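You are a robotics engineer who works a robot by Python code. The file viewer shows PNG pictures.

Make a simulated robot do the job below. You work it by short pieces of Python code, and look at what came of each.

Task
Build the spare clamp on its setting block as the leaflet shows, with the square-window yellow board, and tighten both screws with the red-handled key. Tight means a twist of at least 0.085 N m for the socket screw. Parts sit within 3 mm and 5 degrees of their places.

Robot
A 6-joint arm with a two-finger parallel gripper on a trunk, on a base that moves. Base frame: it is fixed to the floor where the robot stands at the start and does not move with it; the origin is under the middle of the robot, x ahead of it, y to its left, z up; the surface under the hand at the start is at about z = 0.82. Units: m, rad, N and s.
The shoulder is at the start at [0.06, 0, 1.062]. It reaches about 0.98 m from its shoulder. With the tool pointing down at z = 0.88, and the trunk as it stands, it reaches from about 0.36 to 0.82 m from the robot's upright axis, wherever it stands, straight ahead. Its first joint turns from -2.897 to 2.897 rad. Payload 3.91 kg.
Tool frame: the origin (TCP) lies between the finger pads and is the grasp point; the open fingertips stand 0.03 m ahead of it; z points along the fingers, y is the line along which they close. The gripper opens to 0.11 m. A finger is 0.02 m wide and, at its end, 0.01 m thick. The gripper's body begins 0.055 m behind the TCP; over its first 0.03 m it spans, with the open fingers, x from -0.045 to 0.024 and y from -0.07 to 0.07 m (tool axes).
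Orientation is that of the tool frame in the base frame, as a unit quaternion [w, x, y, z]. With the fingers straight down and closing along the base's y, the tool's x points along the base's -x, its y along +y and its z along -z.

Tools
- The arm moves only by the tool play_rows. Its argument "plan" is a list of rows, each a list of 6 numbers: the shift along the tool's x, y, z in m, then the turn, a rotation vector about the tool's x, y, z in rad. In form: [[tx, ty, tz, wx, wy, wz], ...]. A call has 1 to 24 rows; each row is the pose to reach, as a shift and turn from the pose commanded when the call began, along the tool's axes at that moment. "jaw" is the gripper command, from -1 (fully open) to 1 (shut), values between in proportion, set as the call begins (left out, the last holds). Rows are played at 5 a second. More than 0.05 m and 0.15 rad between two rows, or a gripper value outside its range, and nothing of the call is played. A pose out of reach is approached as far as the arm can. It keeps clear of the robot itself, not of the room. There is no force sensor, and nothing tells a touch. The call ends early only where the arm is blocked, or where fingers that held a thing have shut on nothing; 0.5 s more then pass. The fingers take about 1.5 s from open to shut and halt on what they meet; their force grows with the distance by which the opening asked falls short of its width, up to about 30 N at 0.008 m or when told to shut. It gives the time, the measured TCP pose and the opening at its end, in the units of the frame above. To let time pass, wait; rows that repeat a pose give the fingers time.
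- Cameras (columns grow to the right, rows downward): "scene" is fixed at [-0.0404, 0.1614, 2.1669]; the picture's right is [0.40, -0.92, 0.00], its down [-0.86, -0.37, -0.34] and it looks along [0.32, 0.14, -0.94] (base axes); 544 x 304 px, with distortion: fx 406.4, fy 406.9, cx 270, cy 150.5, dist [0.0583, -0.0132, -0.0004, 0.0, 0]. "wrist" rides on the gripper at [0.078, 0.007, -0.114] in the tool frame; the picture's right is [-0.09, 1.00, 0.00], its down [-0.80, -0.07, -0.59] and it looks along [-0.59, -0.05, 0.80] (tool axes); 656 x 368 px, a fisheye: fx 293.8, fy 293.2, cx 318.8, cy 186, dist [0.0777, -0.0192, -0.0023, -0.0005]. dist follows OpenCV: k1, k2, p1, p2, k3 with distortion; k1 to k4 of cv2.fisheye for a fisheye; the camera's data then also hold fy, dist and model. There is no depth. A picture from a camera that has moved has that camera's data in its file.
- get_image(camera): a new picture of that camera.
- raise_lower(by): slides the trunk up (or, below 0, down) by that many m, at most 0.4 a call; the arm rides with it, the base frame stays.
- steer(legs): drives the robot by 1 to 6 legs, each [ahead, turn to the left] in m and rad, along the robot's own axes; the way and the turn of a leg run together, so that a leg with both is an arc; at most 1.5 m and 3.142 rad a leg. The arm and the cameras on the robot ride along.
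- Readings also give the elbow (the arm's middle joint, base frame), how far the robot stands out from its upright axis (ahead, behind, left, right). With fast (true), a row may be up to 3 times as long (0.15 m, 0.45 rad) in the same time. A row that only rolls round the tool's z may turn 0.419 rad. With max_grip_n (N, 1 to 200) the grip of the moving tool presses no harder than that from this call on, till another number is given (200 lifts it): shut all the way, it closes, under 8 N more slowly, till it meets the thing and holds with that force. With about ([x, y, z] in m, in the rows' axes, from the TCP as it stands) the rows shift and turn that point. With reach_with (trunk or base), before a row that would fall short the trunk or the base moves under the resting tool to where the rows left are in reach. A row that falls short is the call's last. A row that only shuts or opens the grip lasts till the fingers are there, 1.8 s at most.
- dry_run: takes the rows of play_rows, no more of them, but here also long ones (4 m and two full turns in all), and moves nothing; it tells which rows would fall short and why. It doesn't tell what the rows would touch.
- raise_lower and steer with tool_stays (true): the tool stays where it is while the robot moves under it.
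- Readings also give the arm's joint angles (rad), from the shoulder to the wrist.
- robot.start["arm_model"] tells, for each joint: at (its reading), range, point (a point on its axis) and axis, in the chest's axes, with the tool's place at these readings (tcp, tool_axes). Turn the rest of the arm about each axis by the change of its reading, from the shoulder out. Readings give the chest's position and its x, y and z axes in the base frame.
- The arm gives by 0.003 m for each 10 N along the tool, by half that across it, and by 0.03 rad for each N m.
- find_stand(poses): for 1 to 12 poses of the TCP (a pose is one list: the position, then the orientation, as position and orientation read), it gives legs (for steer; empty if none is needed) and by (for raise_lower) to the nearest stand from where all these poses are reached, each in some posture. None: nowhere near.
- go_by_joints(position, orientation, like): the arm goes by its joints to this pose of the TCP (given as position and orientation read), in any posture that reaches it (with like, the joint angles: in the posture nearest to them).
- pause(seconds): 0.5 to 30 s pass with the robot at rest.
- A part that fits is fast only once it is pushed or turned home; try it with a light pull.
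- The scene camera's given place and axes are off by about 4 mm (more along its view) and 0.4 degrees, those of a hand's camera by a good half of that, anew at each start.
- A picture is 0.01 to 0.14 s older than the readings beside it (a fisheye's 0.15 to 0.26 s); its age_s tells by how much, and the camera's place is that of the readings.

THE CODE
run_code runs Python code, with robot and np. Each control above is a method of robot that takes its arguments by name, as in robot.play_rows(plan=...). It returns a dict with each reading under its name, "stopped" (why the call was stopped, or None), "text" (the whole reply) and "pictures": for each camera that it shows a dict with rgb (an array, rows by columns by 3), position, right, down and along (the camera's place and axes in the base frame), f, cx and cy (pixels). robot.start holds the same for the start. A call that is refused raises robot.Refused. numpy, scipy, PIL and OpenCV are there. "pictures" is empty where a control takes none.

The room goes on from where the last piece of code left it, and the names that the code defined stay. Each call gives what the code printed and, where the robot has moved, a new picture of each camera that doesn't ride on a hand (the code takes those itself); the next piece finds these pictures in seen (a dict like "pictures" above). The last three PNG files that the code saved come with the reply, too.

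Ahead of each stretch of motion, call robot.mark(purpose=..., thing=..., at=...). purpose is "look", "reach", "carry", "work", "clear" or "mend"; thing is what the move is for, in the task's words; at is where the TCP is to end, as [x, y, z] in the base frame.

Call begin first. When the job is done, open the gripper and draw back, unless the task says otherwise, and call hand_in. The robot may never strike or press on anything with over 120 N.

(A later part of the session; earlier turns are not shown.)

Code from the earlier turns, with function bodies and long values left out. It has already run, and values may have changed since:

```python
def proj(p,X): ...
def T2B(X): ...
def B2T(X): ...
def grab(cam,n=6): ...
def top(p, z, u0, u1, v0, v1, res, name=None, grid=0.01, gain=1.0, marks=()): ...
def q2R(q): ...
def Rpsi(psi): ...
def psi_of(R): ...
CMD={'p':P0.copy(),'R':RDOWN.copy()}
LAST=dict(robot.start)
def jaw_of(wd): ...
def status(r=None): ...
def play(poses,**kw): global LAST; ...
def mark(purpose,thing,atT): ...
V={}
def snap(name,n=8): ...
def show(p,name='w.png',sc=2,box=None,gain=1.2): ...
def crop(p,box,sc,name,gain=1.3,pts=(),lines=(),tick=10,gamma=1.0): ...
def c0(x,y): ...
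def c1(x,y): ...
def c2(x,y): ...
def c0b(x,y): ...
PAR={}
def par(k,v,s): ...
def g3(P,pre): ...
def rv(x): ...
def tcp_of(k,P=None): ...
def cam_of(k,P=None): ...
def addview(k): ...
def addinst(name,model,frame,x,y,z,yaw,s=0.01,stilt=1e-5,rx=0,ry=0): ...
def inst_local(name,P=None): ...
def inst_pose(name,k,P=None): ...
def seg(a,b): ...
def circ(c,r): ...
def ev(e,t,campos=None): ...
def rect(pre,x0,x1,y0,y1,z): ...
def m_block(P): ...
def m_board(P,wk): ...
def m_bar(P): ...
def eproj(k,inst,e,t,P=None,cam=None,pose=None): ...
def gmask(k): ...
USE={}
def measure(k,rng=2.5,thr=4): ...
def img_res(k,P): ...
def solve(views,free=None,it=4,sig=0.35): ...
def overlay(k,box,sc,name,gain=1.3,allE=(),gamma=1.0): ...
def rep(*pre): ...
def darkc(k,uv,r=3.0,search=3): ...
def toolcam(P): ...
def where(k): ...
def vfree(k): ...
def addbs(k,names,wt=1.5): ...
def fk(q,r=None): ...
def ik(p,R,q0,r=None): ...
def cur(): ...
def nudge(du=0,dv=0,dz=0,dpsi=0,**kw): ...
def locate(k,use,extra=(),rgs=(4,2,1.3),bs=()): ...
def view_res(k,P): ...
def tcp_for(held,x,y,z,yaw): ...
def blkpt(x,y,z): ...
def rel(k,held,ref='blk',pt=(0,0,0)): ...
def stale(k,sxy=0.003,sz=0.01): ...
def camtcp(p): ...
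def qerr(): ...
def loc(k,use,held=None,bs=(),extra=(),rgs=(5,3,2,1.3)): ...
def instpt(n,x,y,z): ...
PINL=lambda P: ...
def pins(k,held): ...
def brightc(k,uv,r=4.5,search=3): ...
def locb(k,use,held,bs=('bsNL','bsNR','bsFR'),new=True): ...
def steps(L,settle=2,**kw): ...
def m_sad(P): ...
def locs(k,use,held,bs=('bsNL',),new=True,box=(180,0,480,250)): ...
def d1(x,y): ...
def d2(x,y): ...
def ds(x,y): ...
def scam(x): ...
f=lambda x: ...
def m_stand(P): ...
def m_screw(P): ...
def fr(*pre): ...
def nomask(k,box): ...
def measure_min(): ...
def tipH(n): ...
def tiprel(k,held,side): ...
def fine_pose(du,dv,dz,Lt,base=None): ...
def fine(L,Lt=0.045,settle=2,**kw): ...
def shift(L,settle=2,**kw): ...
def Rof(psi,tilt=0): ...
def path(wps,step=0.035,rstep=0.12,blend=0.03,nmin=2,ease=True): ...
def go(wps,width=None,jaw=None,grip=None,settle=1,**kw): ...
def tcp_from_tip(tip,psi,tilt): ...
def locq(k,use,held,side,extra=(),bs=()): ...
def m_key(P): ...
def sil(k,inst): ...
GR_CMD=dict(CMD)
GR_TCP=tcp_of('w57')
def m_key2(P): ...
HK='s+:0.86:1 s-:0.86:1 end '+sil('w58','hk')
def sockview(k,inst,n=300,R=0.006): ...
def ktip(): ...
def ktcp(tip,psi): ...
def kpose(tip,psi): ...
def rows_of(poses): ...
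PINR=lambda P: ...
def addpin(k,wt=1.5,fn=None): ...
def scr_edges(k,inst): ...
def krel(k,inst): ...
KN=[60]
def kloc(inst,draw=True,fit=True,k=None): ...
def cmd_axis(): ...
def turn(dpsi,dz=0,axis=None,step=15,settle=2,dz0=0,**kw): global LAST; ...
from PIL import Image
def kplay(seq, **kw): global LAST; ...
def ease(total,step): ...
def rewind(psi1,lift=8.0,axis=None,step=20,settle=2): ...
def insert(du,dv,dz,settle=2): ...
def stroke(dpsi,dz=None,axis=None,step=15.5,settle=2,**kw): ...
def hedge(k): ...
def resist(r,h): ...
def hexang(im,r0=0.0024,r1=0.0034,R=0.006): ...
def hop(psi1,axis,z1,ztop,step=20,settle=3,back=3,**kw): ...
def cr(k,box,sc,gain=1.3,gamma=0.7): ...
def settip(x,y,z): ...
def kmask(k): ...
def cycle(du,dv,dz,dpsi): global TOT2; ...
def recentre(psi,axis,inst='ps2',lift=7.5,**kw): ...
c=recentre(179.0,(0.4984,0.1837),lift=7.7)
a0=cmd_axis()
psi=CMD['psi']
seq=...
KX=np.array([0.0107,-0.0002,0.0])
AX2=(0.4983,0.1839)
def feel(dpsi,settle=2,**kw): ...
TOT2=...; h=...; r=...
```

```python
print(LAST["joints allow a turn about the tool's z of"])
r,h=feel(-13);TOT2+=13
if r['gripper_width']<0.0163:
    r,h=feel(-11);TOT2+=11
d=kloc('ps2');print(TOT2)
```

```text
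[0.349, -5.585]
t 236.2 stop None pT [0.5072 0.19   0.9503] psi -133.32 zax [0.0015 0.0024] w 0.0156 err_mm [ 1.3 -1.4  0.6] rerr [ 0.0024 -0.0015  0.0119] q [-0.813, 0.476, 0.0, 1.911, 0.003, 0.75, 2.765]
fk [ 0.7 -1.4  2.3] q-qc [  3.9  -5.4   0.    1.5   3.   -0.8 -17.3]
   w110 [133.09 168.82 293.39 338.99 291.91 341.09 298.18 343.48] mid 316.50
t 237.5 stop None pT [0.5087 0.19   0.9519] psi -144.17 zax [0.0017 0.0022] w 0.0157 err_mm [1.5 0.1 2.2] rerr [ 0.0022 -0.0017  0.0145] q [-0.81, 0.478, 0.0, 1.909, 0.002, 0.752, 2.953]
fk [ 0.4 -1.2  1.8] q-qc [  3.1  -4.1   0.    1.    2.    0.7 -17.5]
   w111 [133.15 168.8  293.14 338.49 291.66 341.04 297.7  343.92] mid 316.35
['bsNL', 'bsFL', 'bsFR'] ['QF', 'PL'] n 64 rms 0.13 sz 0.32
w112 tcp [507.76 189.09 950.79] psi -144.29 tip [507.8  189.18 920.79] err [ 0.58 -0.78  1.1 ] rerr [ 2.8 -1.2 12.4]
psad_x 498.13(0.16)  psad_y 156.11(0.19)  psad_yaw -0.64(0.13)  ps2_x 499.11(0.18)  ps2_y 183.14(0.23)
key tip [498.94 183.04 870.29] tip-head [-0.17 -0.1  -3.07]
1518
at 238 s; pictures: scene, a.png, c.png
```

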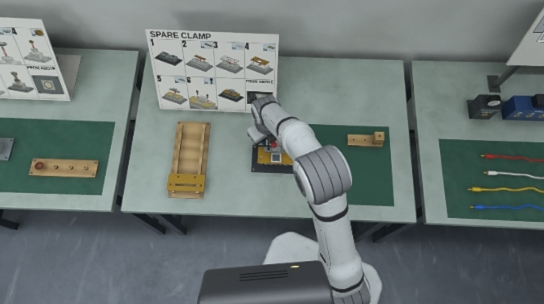

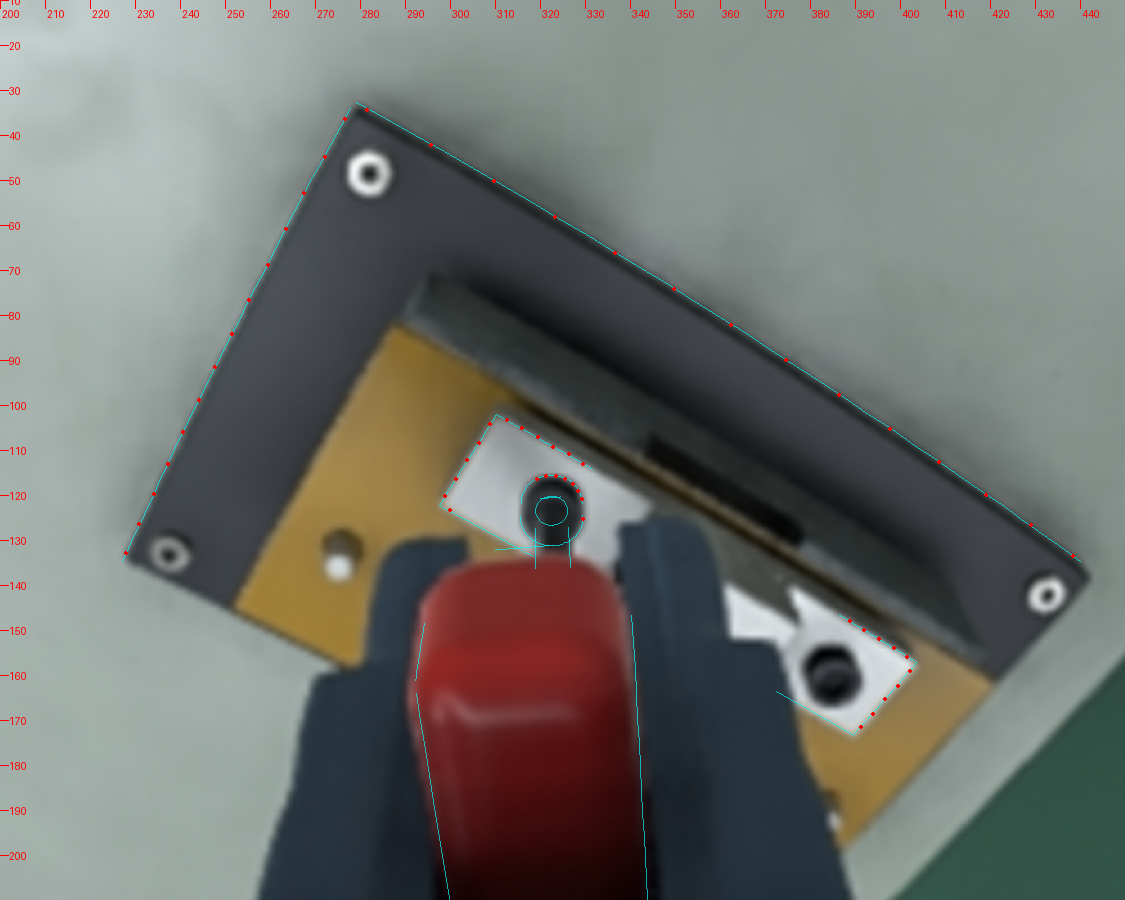

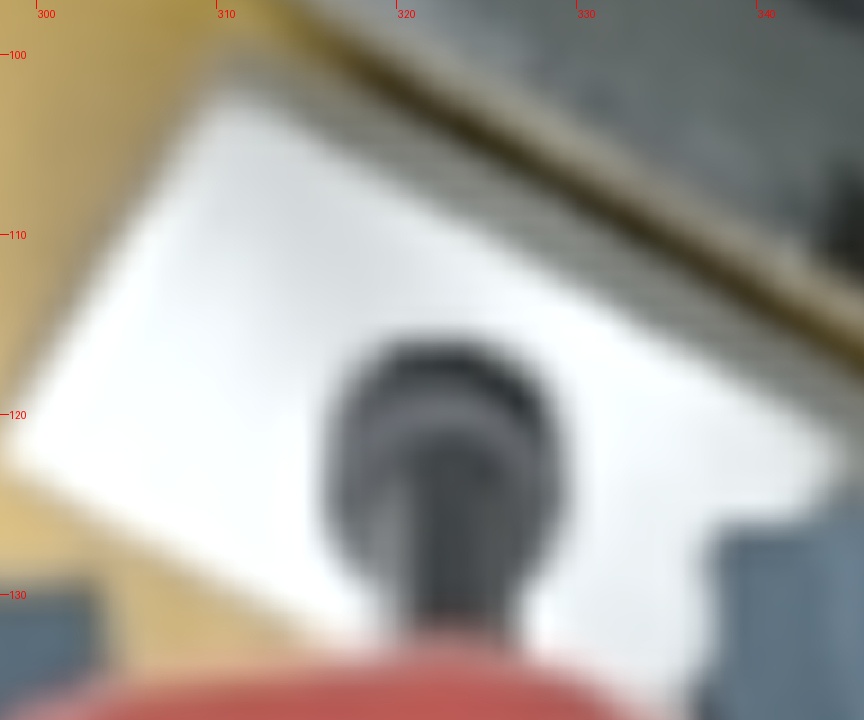

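```python
def hop(psi1,axis,z1,ztop,step=14,settle=3,back=5,**kw):
    a0=cmd_axis();p0=CMD['psi']+back;seq=[(a0,p0),(a0+[0,0,0.002],p0),(a0+[0,0,0.006],p0),(a0+[0,0,0.011],p0)]
    a1=seq[-1][0];S=ease(psi1-p0,step)
    if len(S)<9:S=ease(7*step,step)
    sm=lambda x:(lambda t:t*t*(3-2*t))(np.clip(x,0,1))
    for i,s in enumerate(S):
        t=(i+1)/len(S);a=a1.copy();f=sm((t-0.05)/0.85);a[:2]+=(np.array(axis)-a1[:2])*f
        a[2]=a1[2]+(ztop-a1[2])*min(1,t/0.2)+(z1-ztop)*sm((t-0.7)/0.3)
        seq.append((a,p0+(psi1-p0)*s))
    for a,p in seq:print(np.round(a*1000,1),round(p,1),end='; ')
    print()
    return kplay(seq+[seq[-1]]*settle,fast=True,**kw)
PAR['ps1_z']=0.8735
d=kloc('ps1',draw=False,k='w112')
mark('work','right-hand socket screw, with the red-handled key',ktcp((PAR['ps1_x'],PAR['ps1_y'],0.870),-30)[:3])
r=hop(-3.5,(PAR['ps1_x']-0.0004,PAR['ps1_y']),0.9565,0.9690)
d=kloc('ps1');print(hedge('w%d'%KN[0]))
```

```text
['bsNL', 'bsFL', 'bsFR'] ['QF', 'PL'] n 63 rms 0.12 sz 0.32
w112 tcp [507.77 189.09 950.78] psi -144.30 tip [507.81 189.17 920.78] err [ 0.59 -0.79  1.09] rerr [ 2.9 -1.2 12.2]
psad_x 498.13(0.16)  psad_y 156.09(0.19)  psad_yaw -0.75(0.13)  ps1_x 497.67(0.22)  ps1_y 127.09(0.27)
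key tip [498.95 183.04 870.28] tip-head [ 1.28 55.95 -3.22]
[498.3 183.9 949.7] -140.0; [498.3 183.9 951.7] -140.0; [498.3 183.9 955.7] -140.0; [498.3 183.9 960.7] -140.0; [498.3 183.6 964.1] -135.9; [498.2 181.  967.6] -126.4; [498.2 175.9 969. ] -112.7; [498.  169.2 969. ] -99.1; [497.9 161.3 969. ] -85.4; [497.7 153.  969. ] -71.8; [497.6 144.9 969. ] -58.1; [497.5 137.6 969. ] -44.4; [497.4 131.8 968.1] -30.8; [497.3 128.1 963.8] -17.1; [497.3 127.1 958.9] -7.6; [497.3 127.1 956.5] -3.5; 
t 241.4 stop None pT [0.4871 0.1268 0.9567] psi -3.68 zax [ 0.003  -0.0048] w 0.0156 err_mm [ 0.5 -1.1  0.2] rerr [-0.0048 -0.003  -0.0032] q [-0.709, 0.389, 0.0, 2.042, -0.005, 0.71, 0.403]
fk [ 0.5 -0.8  0.8] q-qc [ 0.6 -1.3  0.  -0.9 -4.9  1.7  5.6]
['bsNL', 'bsNR'] ['QN', 'PL', 'PR'] n 88 rms 0.16 sz 0.18
w113 tcp [487.61 128.04 956.45] psi -3.67 tip [487.66 127.98 926.45] err [ 1.01  0.1  -0.05] rerr [-2.  -1.4 -3. ]
psad_x 497.88(0.13)  psad_y 156.77(0.16)  psad_yaw -0.53(0.14)  ps1_x 497.96(0.16)  ps1_y 127.72(0.17)
key tip [498.6  127.08 876.  ] tip-head [ 0.64 -0.63  2.5 ]
[133.65 166.19 295.37 339.84 293.36 342.17 299.65 344.36]
at 241 s; pictures: scene, a.png, c.png
```

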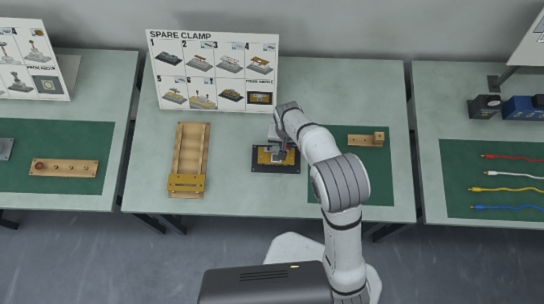

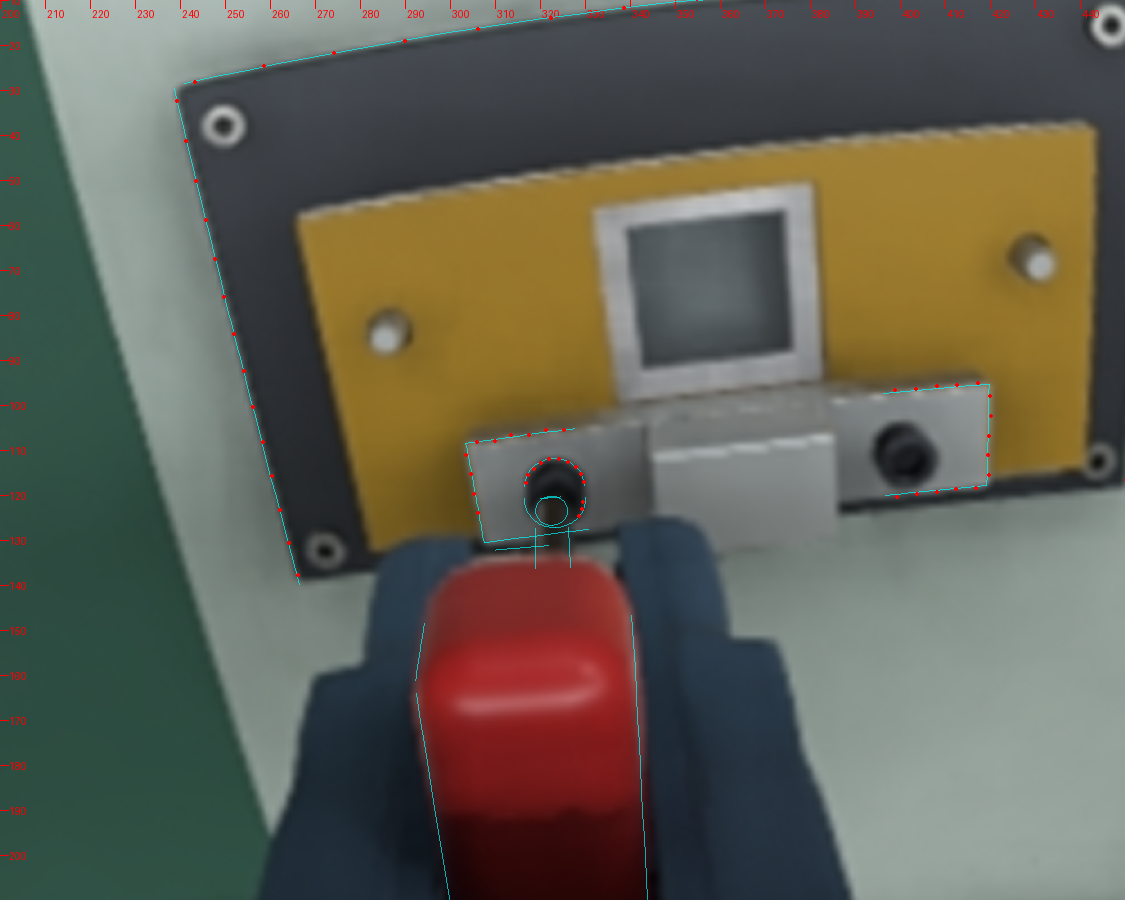

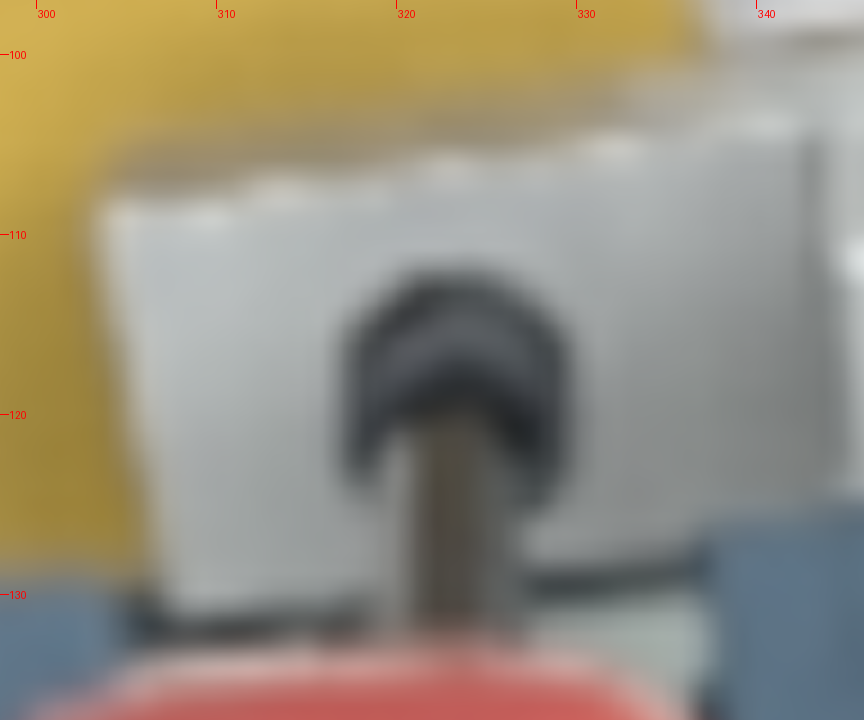

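```python
r=insert(-0.2,0.4,-7.2);d=kloc('ps1');h=hedge('w%d'%KN[0]);print(h,(h[4]+h[5])/2)
```

```text
t 242.7 stop None pT [0.4882 0.1289 0.9502] psi -3.79 zax [ 0.003  -0.0048] w 0.0156 err_mm [1.8 0.5 0.9] rerr [-0.0048 -0.003  -0.0051] q [-0.709, 0.401, 0.0, 2.044, -0.005, 0.696, 0.405]
fk [ 1.1 -0.9  2.1] q-qc [ 1.2 -2.6  0.  -3.4 -5.1  5.4  7.1]
['bsNL', 'bsNR', 'bsFR'] ['QN', 'PL', 'PR'] n 86 rms 0.16 sz 0.16
w114 tcp [487.46 128.67 950.64] psi -3.78 tip [487.52 128.56 920.64] err [1.06 0.33 1.34] rerr [-3.5 -2.1 -4.9]
psad_x 497.97(0.12)  psad_y 156.77(0.16)  psad_yaw -0.40(0.12)  ps1_x 498.12(0.16)  ps1_y 127.57(0.19)
key tip [498.5  127.57 870.2 ] tip-head [ 0.38 -0.   -3.3 ]
[133.72 166.36 295.58 339.93 293.39 342.29 299.62 344.41] 317.84000000000003
at 243 s; pictures: scene, a.png, c.png
```

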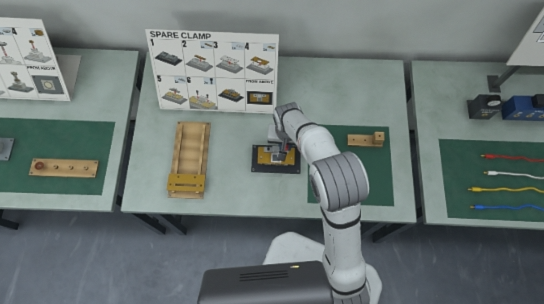

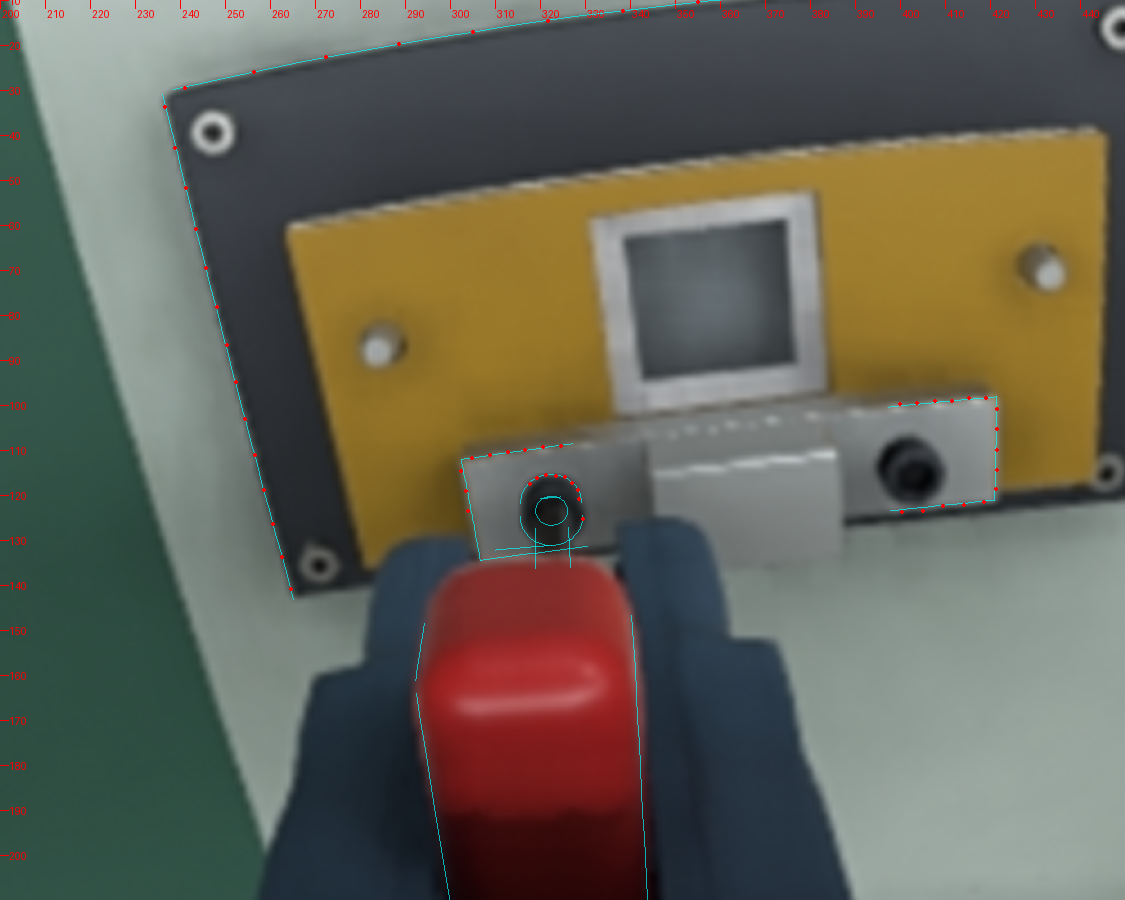

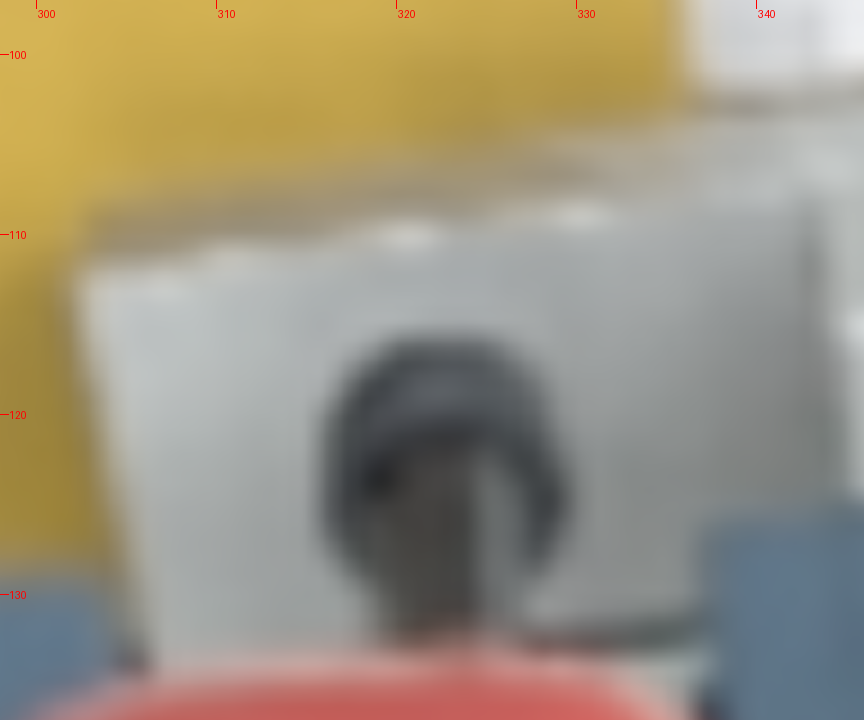

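```python
r,h=feel(-18)
if r['gripper_width']<0.0160:
    r,h=feel(-12)
crop(V['w%d'%KN[0]],(250,90,400,220),6,'a.png',1.2)
```

```text
t 244.2 stop None pT [0.488  0.1293 0.9502] psi -20.94 zax [0.0007 0.0019] w 0.0157 err_mm [ 0.9 -2.3  1. ] rerr [ 0.0019 -0.0007  0.0097] q [-0.712, 0.403, 0.0, 2.04, 0.002, 0.696, 0.703]
fk [ 1.  -1.5  2.4] q-qc [  4.4  -4.5   0.   -1.1   2.    2.9 -15.3]
   w115 [134.02 167.03 294.61 338.79 292.32 341.39 299.03 343.89] mid 316.86
t 245.7 stop None pT [0.4885 0.1332 0.9499] psi -32.76 zax [ 0.0018 -0.0009] w 0.016 err_mm [ 0.2 -0.3  0.7] rerr [-0.0009 -0.0018  0.0128] q [-0.716, 0.407, 0.0, 2.035, -0.002, 0.7, 0.916]
fk [ 0.6 -1.9  1.8] q-qc [  3.8  -3.4   0.   -1.   -2.    4.8 -15.1]
   w116 [134.14 167.25 293.8  337.79 291.33 340.39 298.41 343.7 ] mid 315.86
at 246 s; pictures: scene, a.png
```

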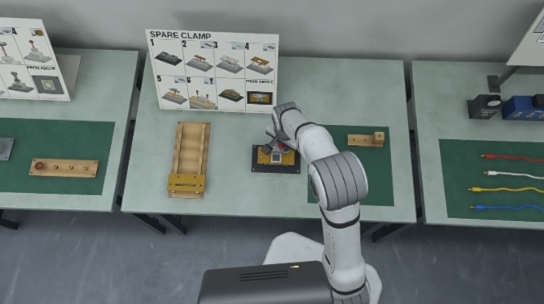

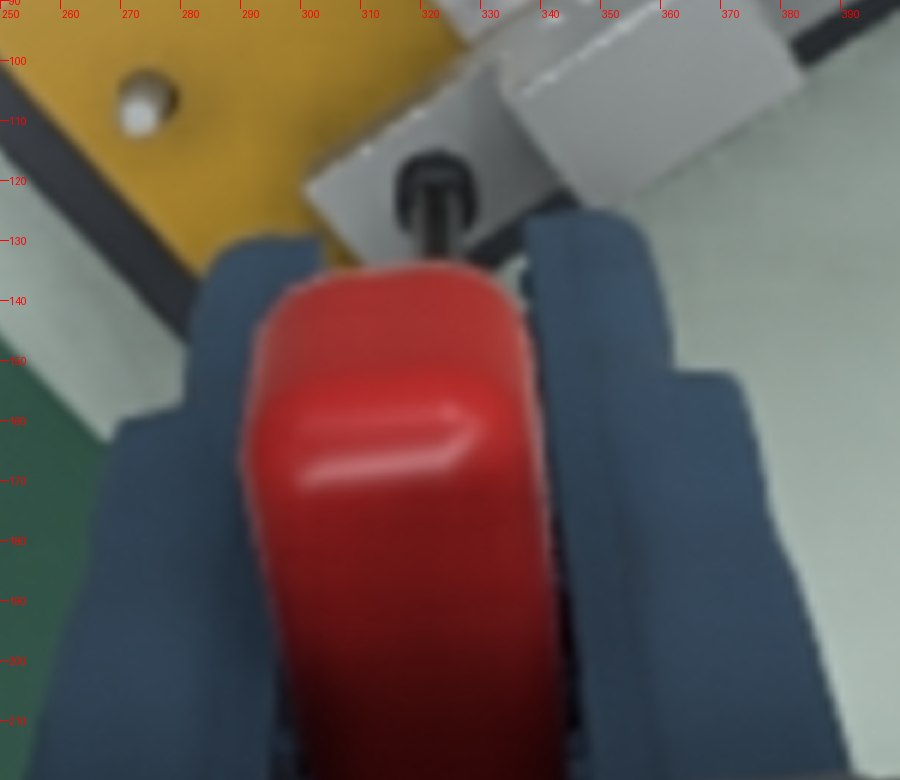

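```python
settip(0.0106,-0.0001,-0.0798)
HOLE=instpt('stand',0,PAR['K_py'],PAR['K_ph']);print(HOLE,GR_CMD if 'GR_CMD' in globals() else None,GR_TCP)
tgt=ktcp(HOLE+[-0.0003,0.0005,0.007],-0.5);print(tgt)
mark('carry','red-handled key, back to its stand',np.r_[tgt[:2],0.9115])
a0=cmd_axis();p0=CMD['psi']+5.5
seq=[(a0,p0),(a0+[0,0,0.002],p0),(a0+[0,0,0.007],p0),(a0+[0,0,0.016],p0)]
a1=seq[-1][0];a2=tgt[:3]+rv([0,0,np.radians(-0.5)])@KX
sm=lambda x:(lambda t:t*t*(3-2*t))(np.clip(x,0,1))
N=16
for i in range(N):
    t=(i+1)/N;f=sm(t/0.95);a=a1+(a2-a1)*f;a[2]=a1[2]+(0.990-a1[2])*np.sin(np.pi/2*min(1,t/0.22))+(a2[2]-0.990)*sm((t-0.65)/0.35)
    seq.append((a,p0+(-0.5-p0)*f))
for a,p in seq:print(np.round(a*1000,1),round(p,1),end='; ')
r=kplay(seq+[seq[-1]]*3)
KN[0]+=1;k='w%d'%KN[0];snap(k,10);print(k)
Image.fromarray(np.clip(V[k]['rgb'],0,255).astype(np.uint8)).resize((1312,736),Image.LANCZOS).save('b.png')
crop(V[k],(290,90,354,140),16,'c.png',1.3,gamma=0.7)
```

```text
tip [ 10.6   -0.1  -79.77]
[ 0.5559 -0.1947  0.8756] {'p': array([0.5774, 0.0177, 0.9137]), 'R': array([[-0.934 , -0.3567,  0.0196],
       [-0.3567,  0.9342,  0.0075],
       [-0.0209,  0.    , -0.9998]]), 'psi': np.float64(-0.5), 'tilt': np.float64(1.2)} (array([0.5785, 0.0182, 0.9143]), array([[-0.9332, -0.3587,  0.0219],
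       [-0.3586,  0.9335,  0.0045],
       [-0.022 , -0.0037, -0.9998]]))
[ 0.545  -0.194   0.9624 -0.5   ]
[497.1 127.5 949.2] -28.0; [497.1 127.5 951.2] -28.0; [497.1 127.5 956.2] -28.0; [497.1 127.5 965.2] -28.0; [497.8 123.5 975.9] -27.7; [499.8 112.2 984.5] -26.7; [503.   94.8 989.3] -25.2; [507.1  72.4 990. ] -23.3; [511.9  45.9 990. ] -21.0; [517.3  16.7 990. ] -18.5; [522.9 -14.4 990. ] -15.9; [528.7 -46.1 990. ] -13.2; [534.4 -77.4 990. ] -10.5; [ 539.8 -107.1  990. ] -8.0; [ 544.7 -134.2  989.1] -5.6; [ 549.  -157.5  984.5] -3.6; [ 552.4 -176.   977.7] -2.1; [ 554.7 -188.6  970.5] -1.0; [ 555.7 -194.1  964.7] -0.5; [ 555.7 -194.3  962.4] -0.5; t 250.4 stop None pT [ 0.5477 -0.1934  0.9635] psi -0.31 zax [0.0004 0.002 ] w 0.0153 err_mm [2.7 0.6 1.1] rerr [ 0.002  -0.0004  0.0033] q [-0.035, 0.499, 0.0, 1.827, 0.002, 0.813, -0.335]
fk [ 1.6 -1.2  1.9] q-qc [ 1.7  0.1  0.  -6.5  2.   4.1 -7.1]
w117
at 250 s; pictures: scene, b.png, c.png
```

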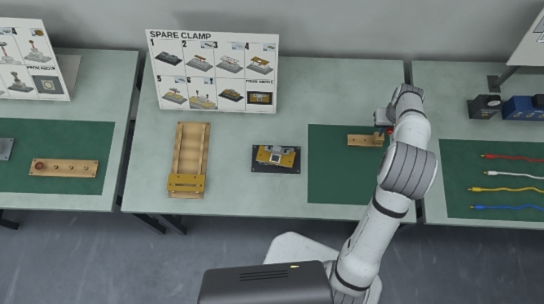

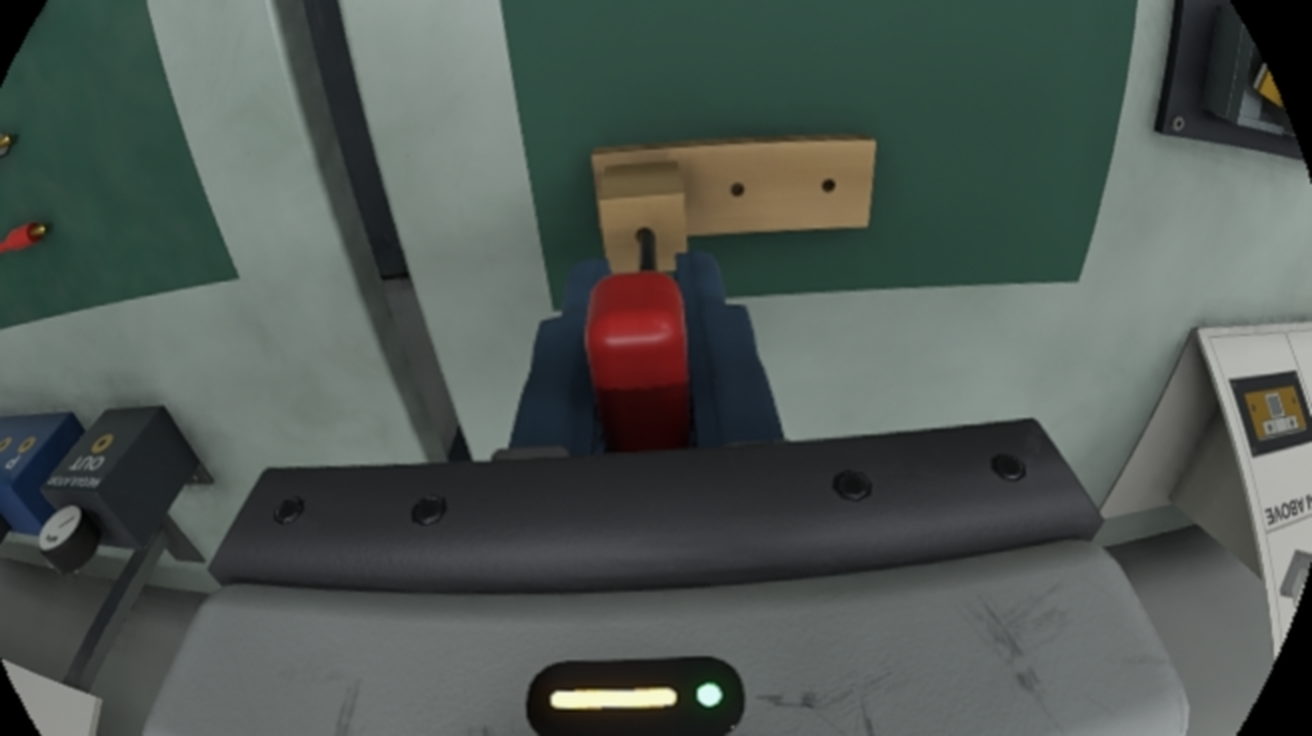

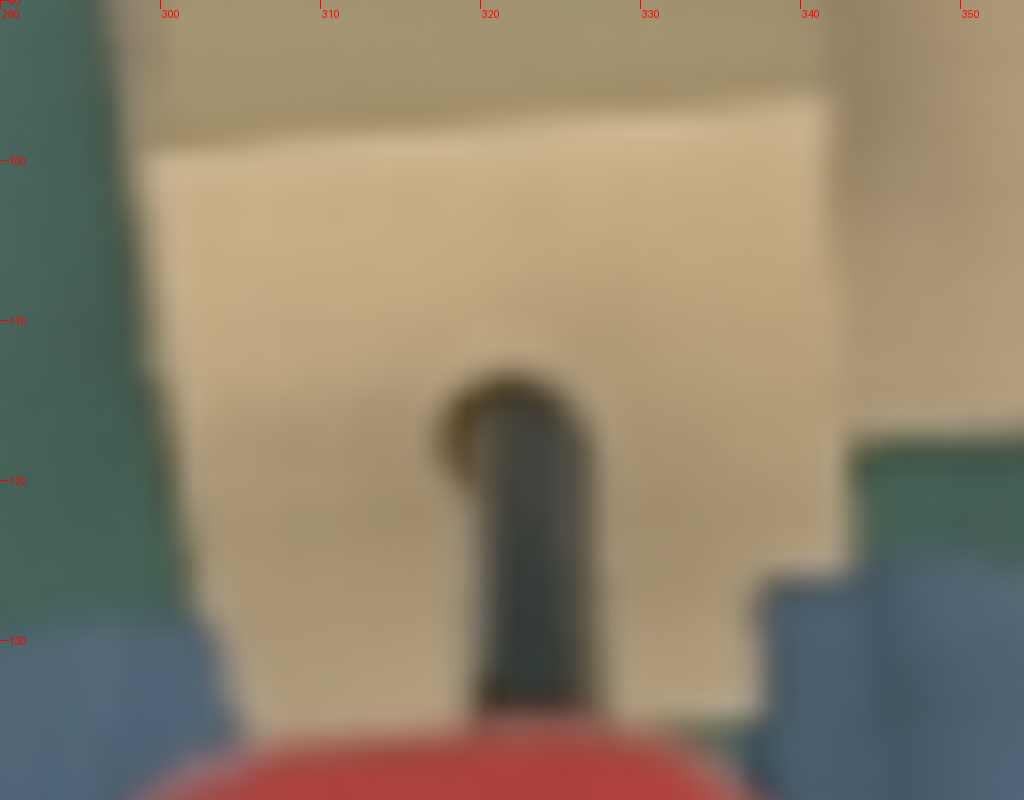

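```python
S=grab('scene',30);V['s_mis']=S
crop(S,(240,132,312,184),16,'a.png',1.3,gamma=0.8)
crop(V['w117'],(566,0,656,90),10,'c.png',1.5,gamma=0.7)
```

```text
at 250 s; pictures: a.png, c.png
```

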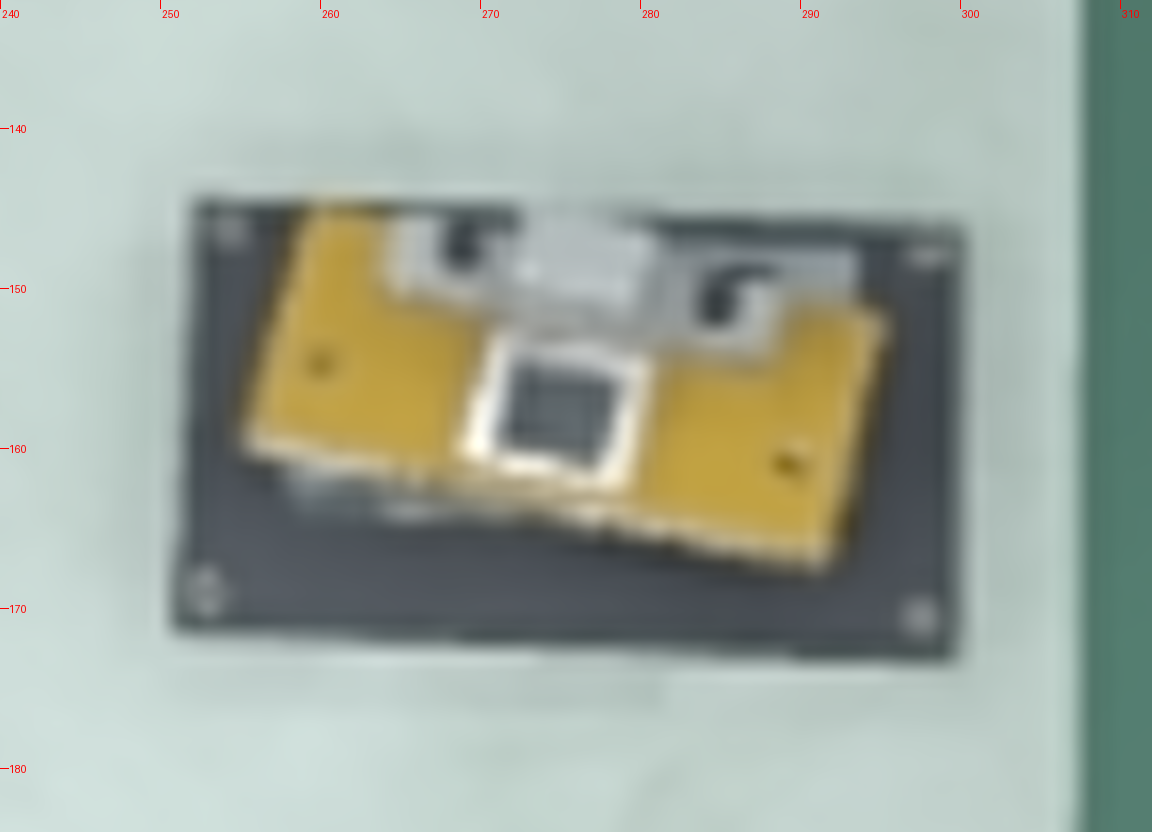

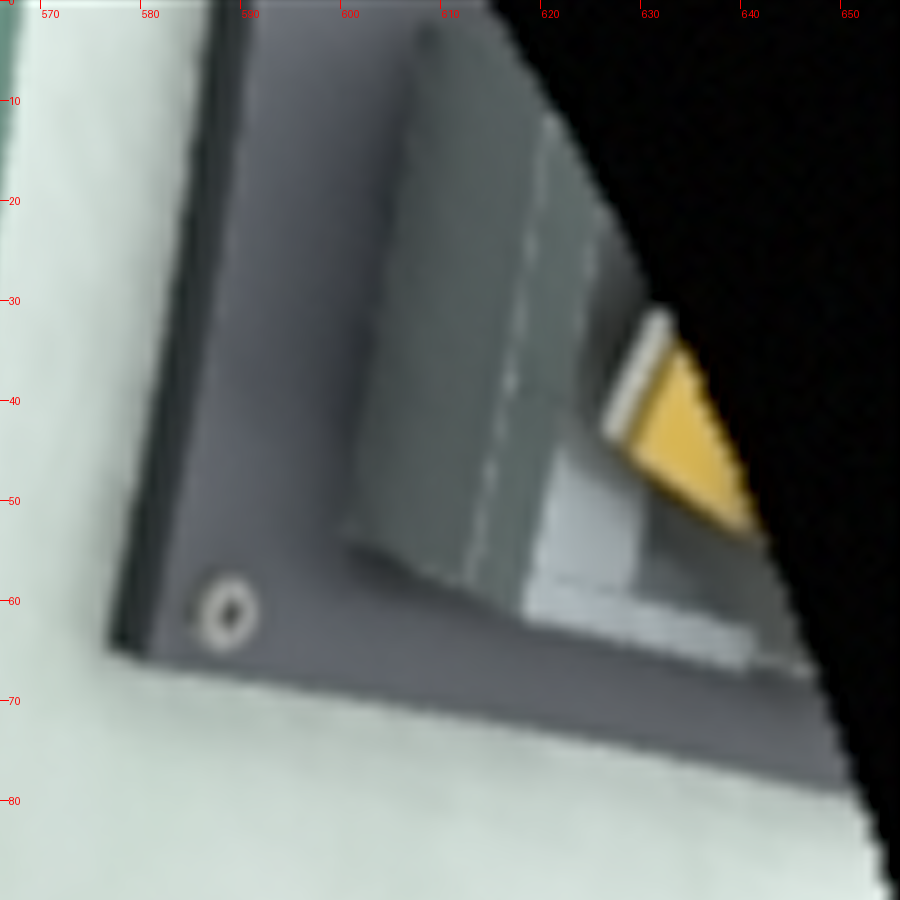

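```python
k='w117'
addview(k);stale(k,0.002,0.003);kmask(k);gmask(k)[112:131,315:328]=1
locate(k,{'stand':'oN oF:0.35:1 oL h1 h2 bN tN'})
where(k)
print(hedge(k))
g=np.asarray(V[k]['rgb'],float);print(np.round(g[111:124,315:329,2]).astype(int));print(np.round(g[111:124,315:329,0]).astype(int))
print('hole px',proj(cam_of(k),T2B(HOLE)))
settip(0.0069,0.0005,-0.0795)
o,R=inst_pose('hk',k);t=o+R@np.array([0,0,-PAR['H_L']]);print('tip px',proj(cam_of(k),t),'tip-hole',(B2T(t)-HOLE)*1000)
USE[k]['hk']=HK+' tip';overlay(k,(280,55,450,150),7,'a.png',1.1);del USE[k]['hk']
```

```text
{'w117': (74, 0.22)}
w117 tcp [ 546.84 -194.45  964.04] psi -0.24 tip [ 546.67 -194.42  934.04] err [ 1.83 -0.44  1.62] rerr [0.8 5.6 4.5]
w117 tcp [ 546.84 -194.45  964.04] psi -0.24 tip [ 546.67 -194.42  934.04] err [ 1.83 -0.44  1.62] rerr [0.8 5.6 4.5]
[135.33 169.41 296.14 339.63 293.   342.41 299.06 344.19]
[[72 71 70 70 72 73 72 72 71 70 67 65 65 65]
 [70 70 70 71 72 74 72 71 71 70 69 66 65 65]
 [69 68 70 70 67 61 54 52 55 61 65 67 66 65]
 [66 67 69 63 50 36 25 22 28 40 53 63 67 66]
 [64 66 62 45 23 17 16 16 18 22 36 53 64 66]
 [63 64 53 33 14 20 22 23 22 21 28 43 57 66]
 [62 61 47 27 17 25 26 24 25 25 27 35 50 65]
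 [61 60 46 28 20 28 26 25 26 26 28 30 44 64]
 [60 60 50 35 24 28 26 25 26 27 29 30 42 61]
 [60 60 58 46 32 31 26 24 26 26 29 31 43 60]
 [58 58 59 54 45 36 27 25 26 27 30 31 43 59]
 [57 57 58 59 54 40 29 24 25 26 30 31 42 58]
 [58 58 59 61 57 42 30 24 24 25 31 32 42 59]]
[[127 126 125 125 126 127 125 124 123 122 119 117 116 116]
 [124 124 123 124 124 123 120 119 118 119 118 116 115 116]
 [120 120 120 119 113 104  94  90  94 102 108 113 115 115]
 [115 116 116 106  88  69  52  47  54  68  87 103 112 114]
 [111 112 106  83  54  41  33  30  31  39  59  86 106 112]
 [108 107  93  67  41  39  35  30  28  30  43  67  93 109]
 [106 104  85  59  43  44  37  30  29  29  36  53  80 105]
 [105 102  84  60  46  46  38  31  29  30  35  44  70 100]
 [105 103  89  68  50  47  37  30  29  29  34  42  66  96]
 [104 103  98  82  60  50  37  30  29  29  34  42  65  94]
 [102 102 101  92  75  54  37  29  29  29  34  42  64  92]
 [100 101 101  97  84  59  38  28  27  28  34  42  64  92]
 [102 102 102 100  87  61  38  27  25  27  35  43  64  92]]
hole px [322.0729 117.3713]
tip [  6.9    0.5  -79.49]
tip px [322.9766 118.7805] tip-hole [-2.6125  0.7837  8.8656]
at 250 s; pictures: a.png
```

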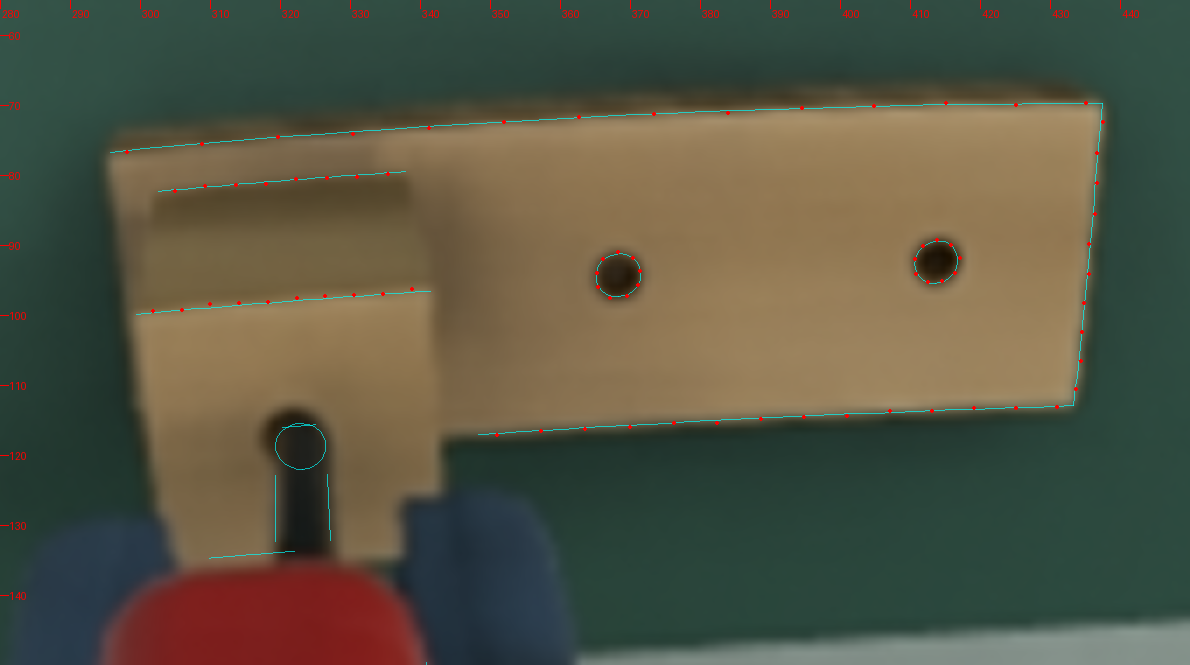

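```python
settip(0.0067,0.0006,-0.0795)
HOLE2=HOLE+[0.0001,-0.0004,0]
def sloc():
    KN[0]+=1;k='w%d'%KN[0];snap(k,10)
    addview(k);stale(k,0.002,0.003);kmask(k);gmask(k)[112:131,315:328]=1
    locate(k,{'stand':'oN oF:0.35:1 oL h1 h2 bN tN'})
    o,R=inst_pose('hk',k);t=o+R@np.array([0,0,-PAR['H_L']]);d=(B2T(t)-HOLE2)*1000;print('hole px',proj(cam_of(k),T2B(HOLE2)),'tip px',proj(cam_of(k),t),'tip-hole',d,hedge(k))
    crop(V[k],(290,90,354,140),16,'c.png',1.3,gamma=0.7);return d
r=shift([(2.0,-0.8,-2.5),(3.2,-1.3,-5.5)],settle=3)
d=sloc()
```

```text
tip [  6.7    0.6  -79.49]
t 251.5 stop None pT [ 0.5474 -0.1961  0.9573] psi -0.31 zax [0.0004 0.002 ] w 0.0153 err_mm [-0.8 -0.8  0.4] rerr [ 0.002  -0.0004  0.0033] q [-0.033, 0.513, 0.0, 1.824, 0.002, 0.805, -0.335]
fk [-0.4 -1.4  0.9] q-qc [ 3.4 -0.8  0.  -1.6  2.   3.2 -6.8]
{'w118': (77, 0.2)}
w118 tcp [ 548.72 -195.63  958.66] psi -0.20 tip [ 548.55 -195.61  928.66] err [ 0.51 -0.32  1.74] rerr [0.8 5.6 5.2]
hole px [323.0188 117.9153] tip px [323.0971 118.5069] tip-hole [-1.0274  0.1037  3.4907] [135.29 169.4  296.2  339.62 293.08 342.43 299.03 344.14]
at 252 s; pictures: scene, c.png
```

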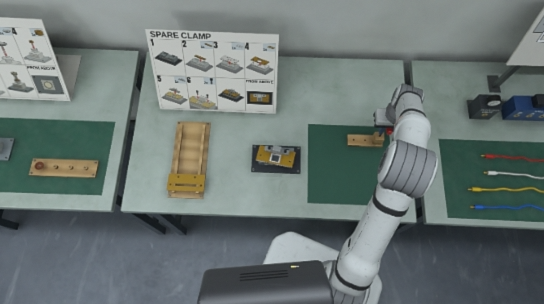

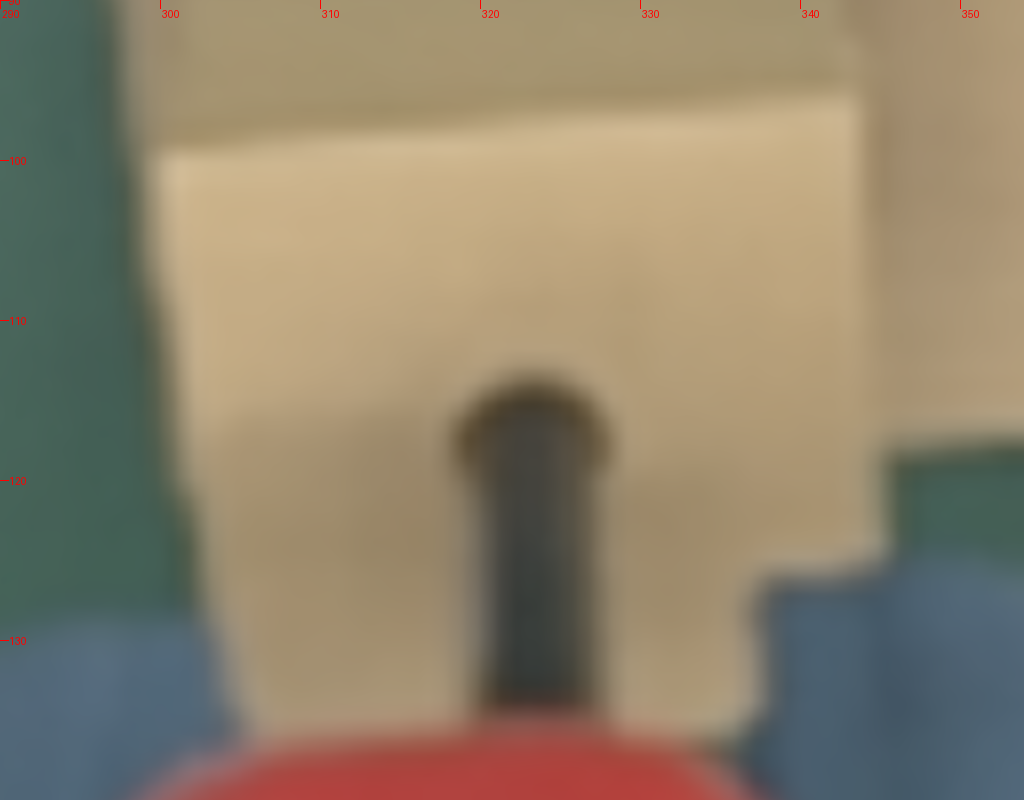

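```python
r=shift([(0.9,-0.1,-1.0),(0.9,-0.1,-4.5),(0.9,-0.1,-8.5)],settle=2)
d=sloc()
```

```text
t 252.6 stop None pT [ 0.5495 -0.1964  0.948 ] psi -0.31 zax [0.0004 0.002 ] w 0.0153 err_mm [ 0.4 -0.9 -0.4] rerr [ 0.002  -0.0004  0.0033] q [-0.035, 0.531, 0.0, 1.824, 0.002, 0.787, -0.335]
fk [ 0.6 -0.9  0. ] q-qc [ 1.8  1.9  0.  -3.6  2.   2.4 -7.2]
{'w119': (79, 0.19)}
w119 tcp [ 550.61 -195.56  949.2 ] psi -0.19 tip [ 550.41 -195.55  919.2 ] err [ 1.51 -0.16  0.78] rerr [0.4 6.6 5.4]
hole px [322.8828 120.9279] tip px [323.0971 118.5069] tip-hole [ 0.7805  0.1428 -5.9755] [135.32 169.4  296.21 339.62 293.06 342.43 298.99 344.14]
at 253 s; pictures: scene, c.png
```

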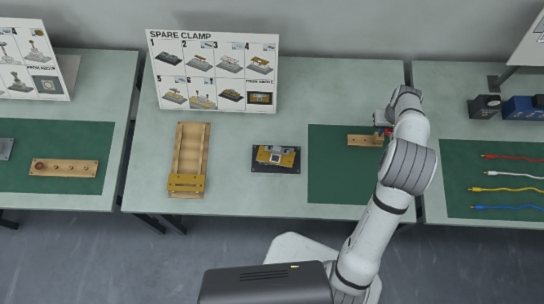

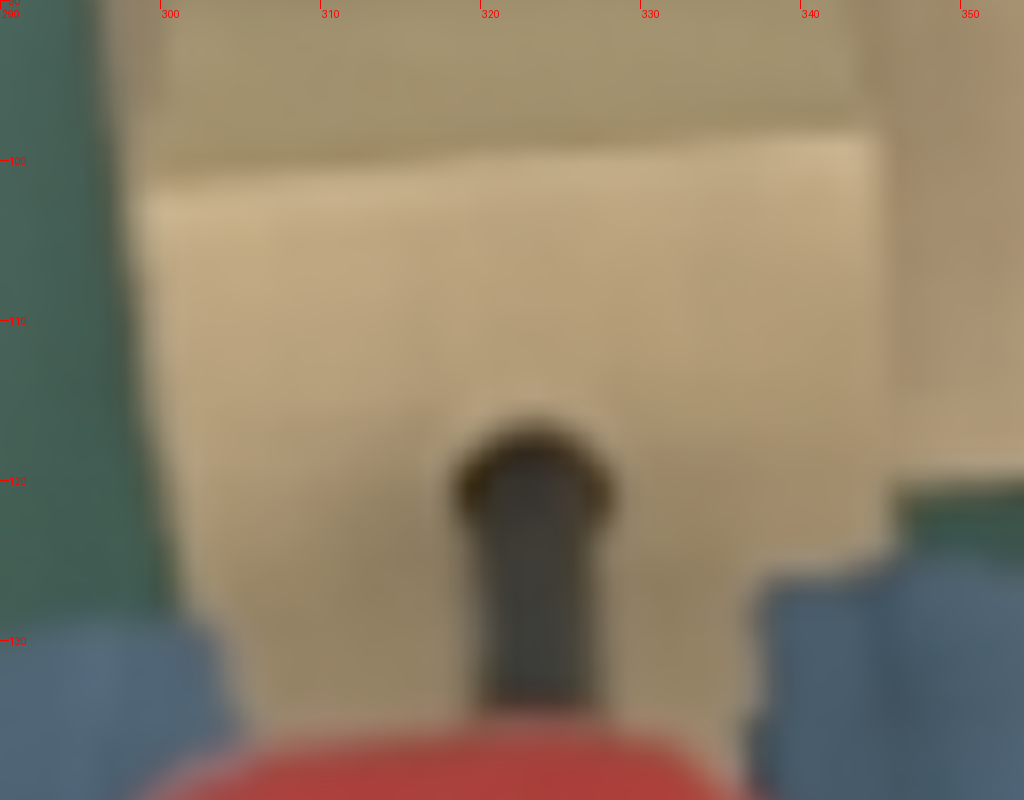

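```python
r=shift([(-0.3,0,-5),(-0.6,0,-14),(-0.8,0,-23),(-1.0,0,-31),(-1.1,0,-35.5),(-1.1,0,-37.8)],settle=1)
KN[0]+=1;k='w%d'%KN[0];snap(k,6);print(k,hedge(k))
crop(V[k],(240,40,460,220),5,'c.png',1.3,gamma=0.8)
print({a:round(float(b)*1000,2) for a,b in PAR.items() if a[:2] in('B_','Y_','N_','D_','P_','S_','A_') or a.startswith('blk')})
print(sorted(set(a.split('_')[0] for a in PAR if not (a[0]=='w' and a[1].isdigit()))))
```

```text
t 254.1 stop None pT [ 0.5477 -0.1955  0.912 ] psi -0.31 zax [0.0043 0.0012] w 0.0153 err_mm [-0.3 -0.1  1.4] rerr [ 0.0012 -0.0043  0.0033] q [-0.033, 0.586, 0.0, 1.848, 0.009, 0.705, -0.34]
fk [ 0.3 -0.5  2.5] q-qc [  2.9  -4.3   0.   -0.8   8.9   2.7 -11.2]
w120 [135.86 169.39 296.3  339.68 293.21 342.53 298.99 344.3 ]
{'B_n': -43.0, 'B_f': 13.07, 'B_l': 59.96, 'B_c': 16.44, 'B_pw': 8.74, 'B_pl': 42.94, 'B_d': 7.82, 'B_pz': -27.66, 'B_pn': -68.96, 'B_pf': 31.01, 'B_pL': 84.82, 'B_sn': -61.2, 'B_sf': 23.04, 'B_sl': 77.23, 'B_sz': -24.52, 'B_sr': 1.6, 'blk_x': 498.52, 'blk_y': 156.16, 'blk_z': 854.84, 'blk_yaw': -9.64, 'blk_rx': 0.0, 'blk_ry': 0.0, 'S_w': 8.9, 'S_l': 41.92, 'S_h': 13.44, 'S_hl': 13.03, 'S_r': 3.0}
['B', 'C', 'H', 'K', 'S', 'bar', 'bd', 'blk', 'eb', 'fg', 'hbar', 'he', 'hk', 'hp', 'hs', 'hs1', 'hs2', 'hsad', 'hwb', 'hyb', 'key', 'mn', 'pbar', 'pin', 'ps1', 'ps2', 'psad', 'pwb', 'pyb', 'qwb', 'qyb', 'sad', 'sc1', 'sc2', 'scr', 'stand', 'tab', 'wb', 'ww', 'yb', 'yw']
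at 254 s; pictures: scene, c.png
```

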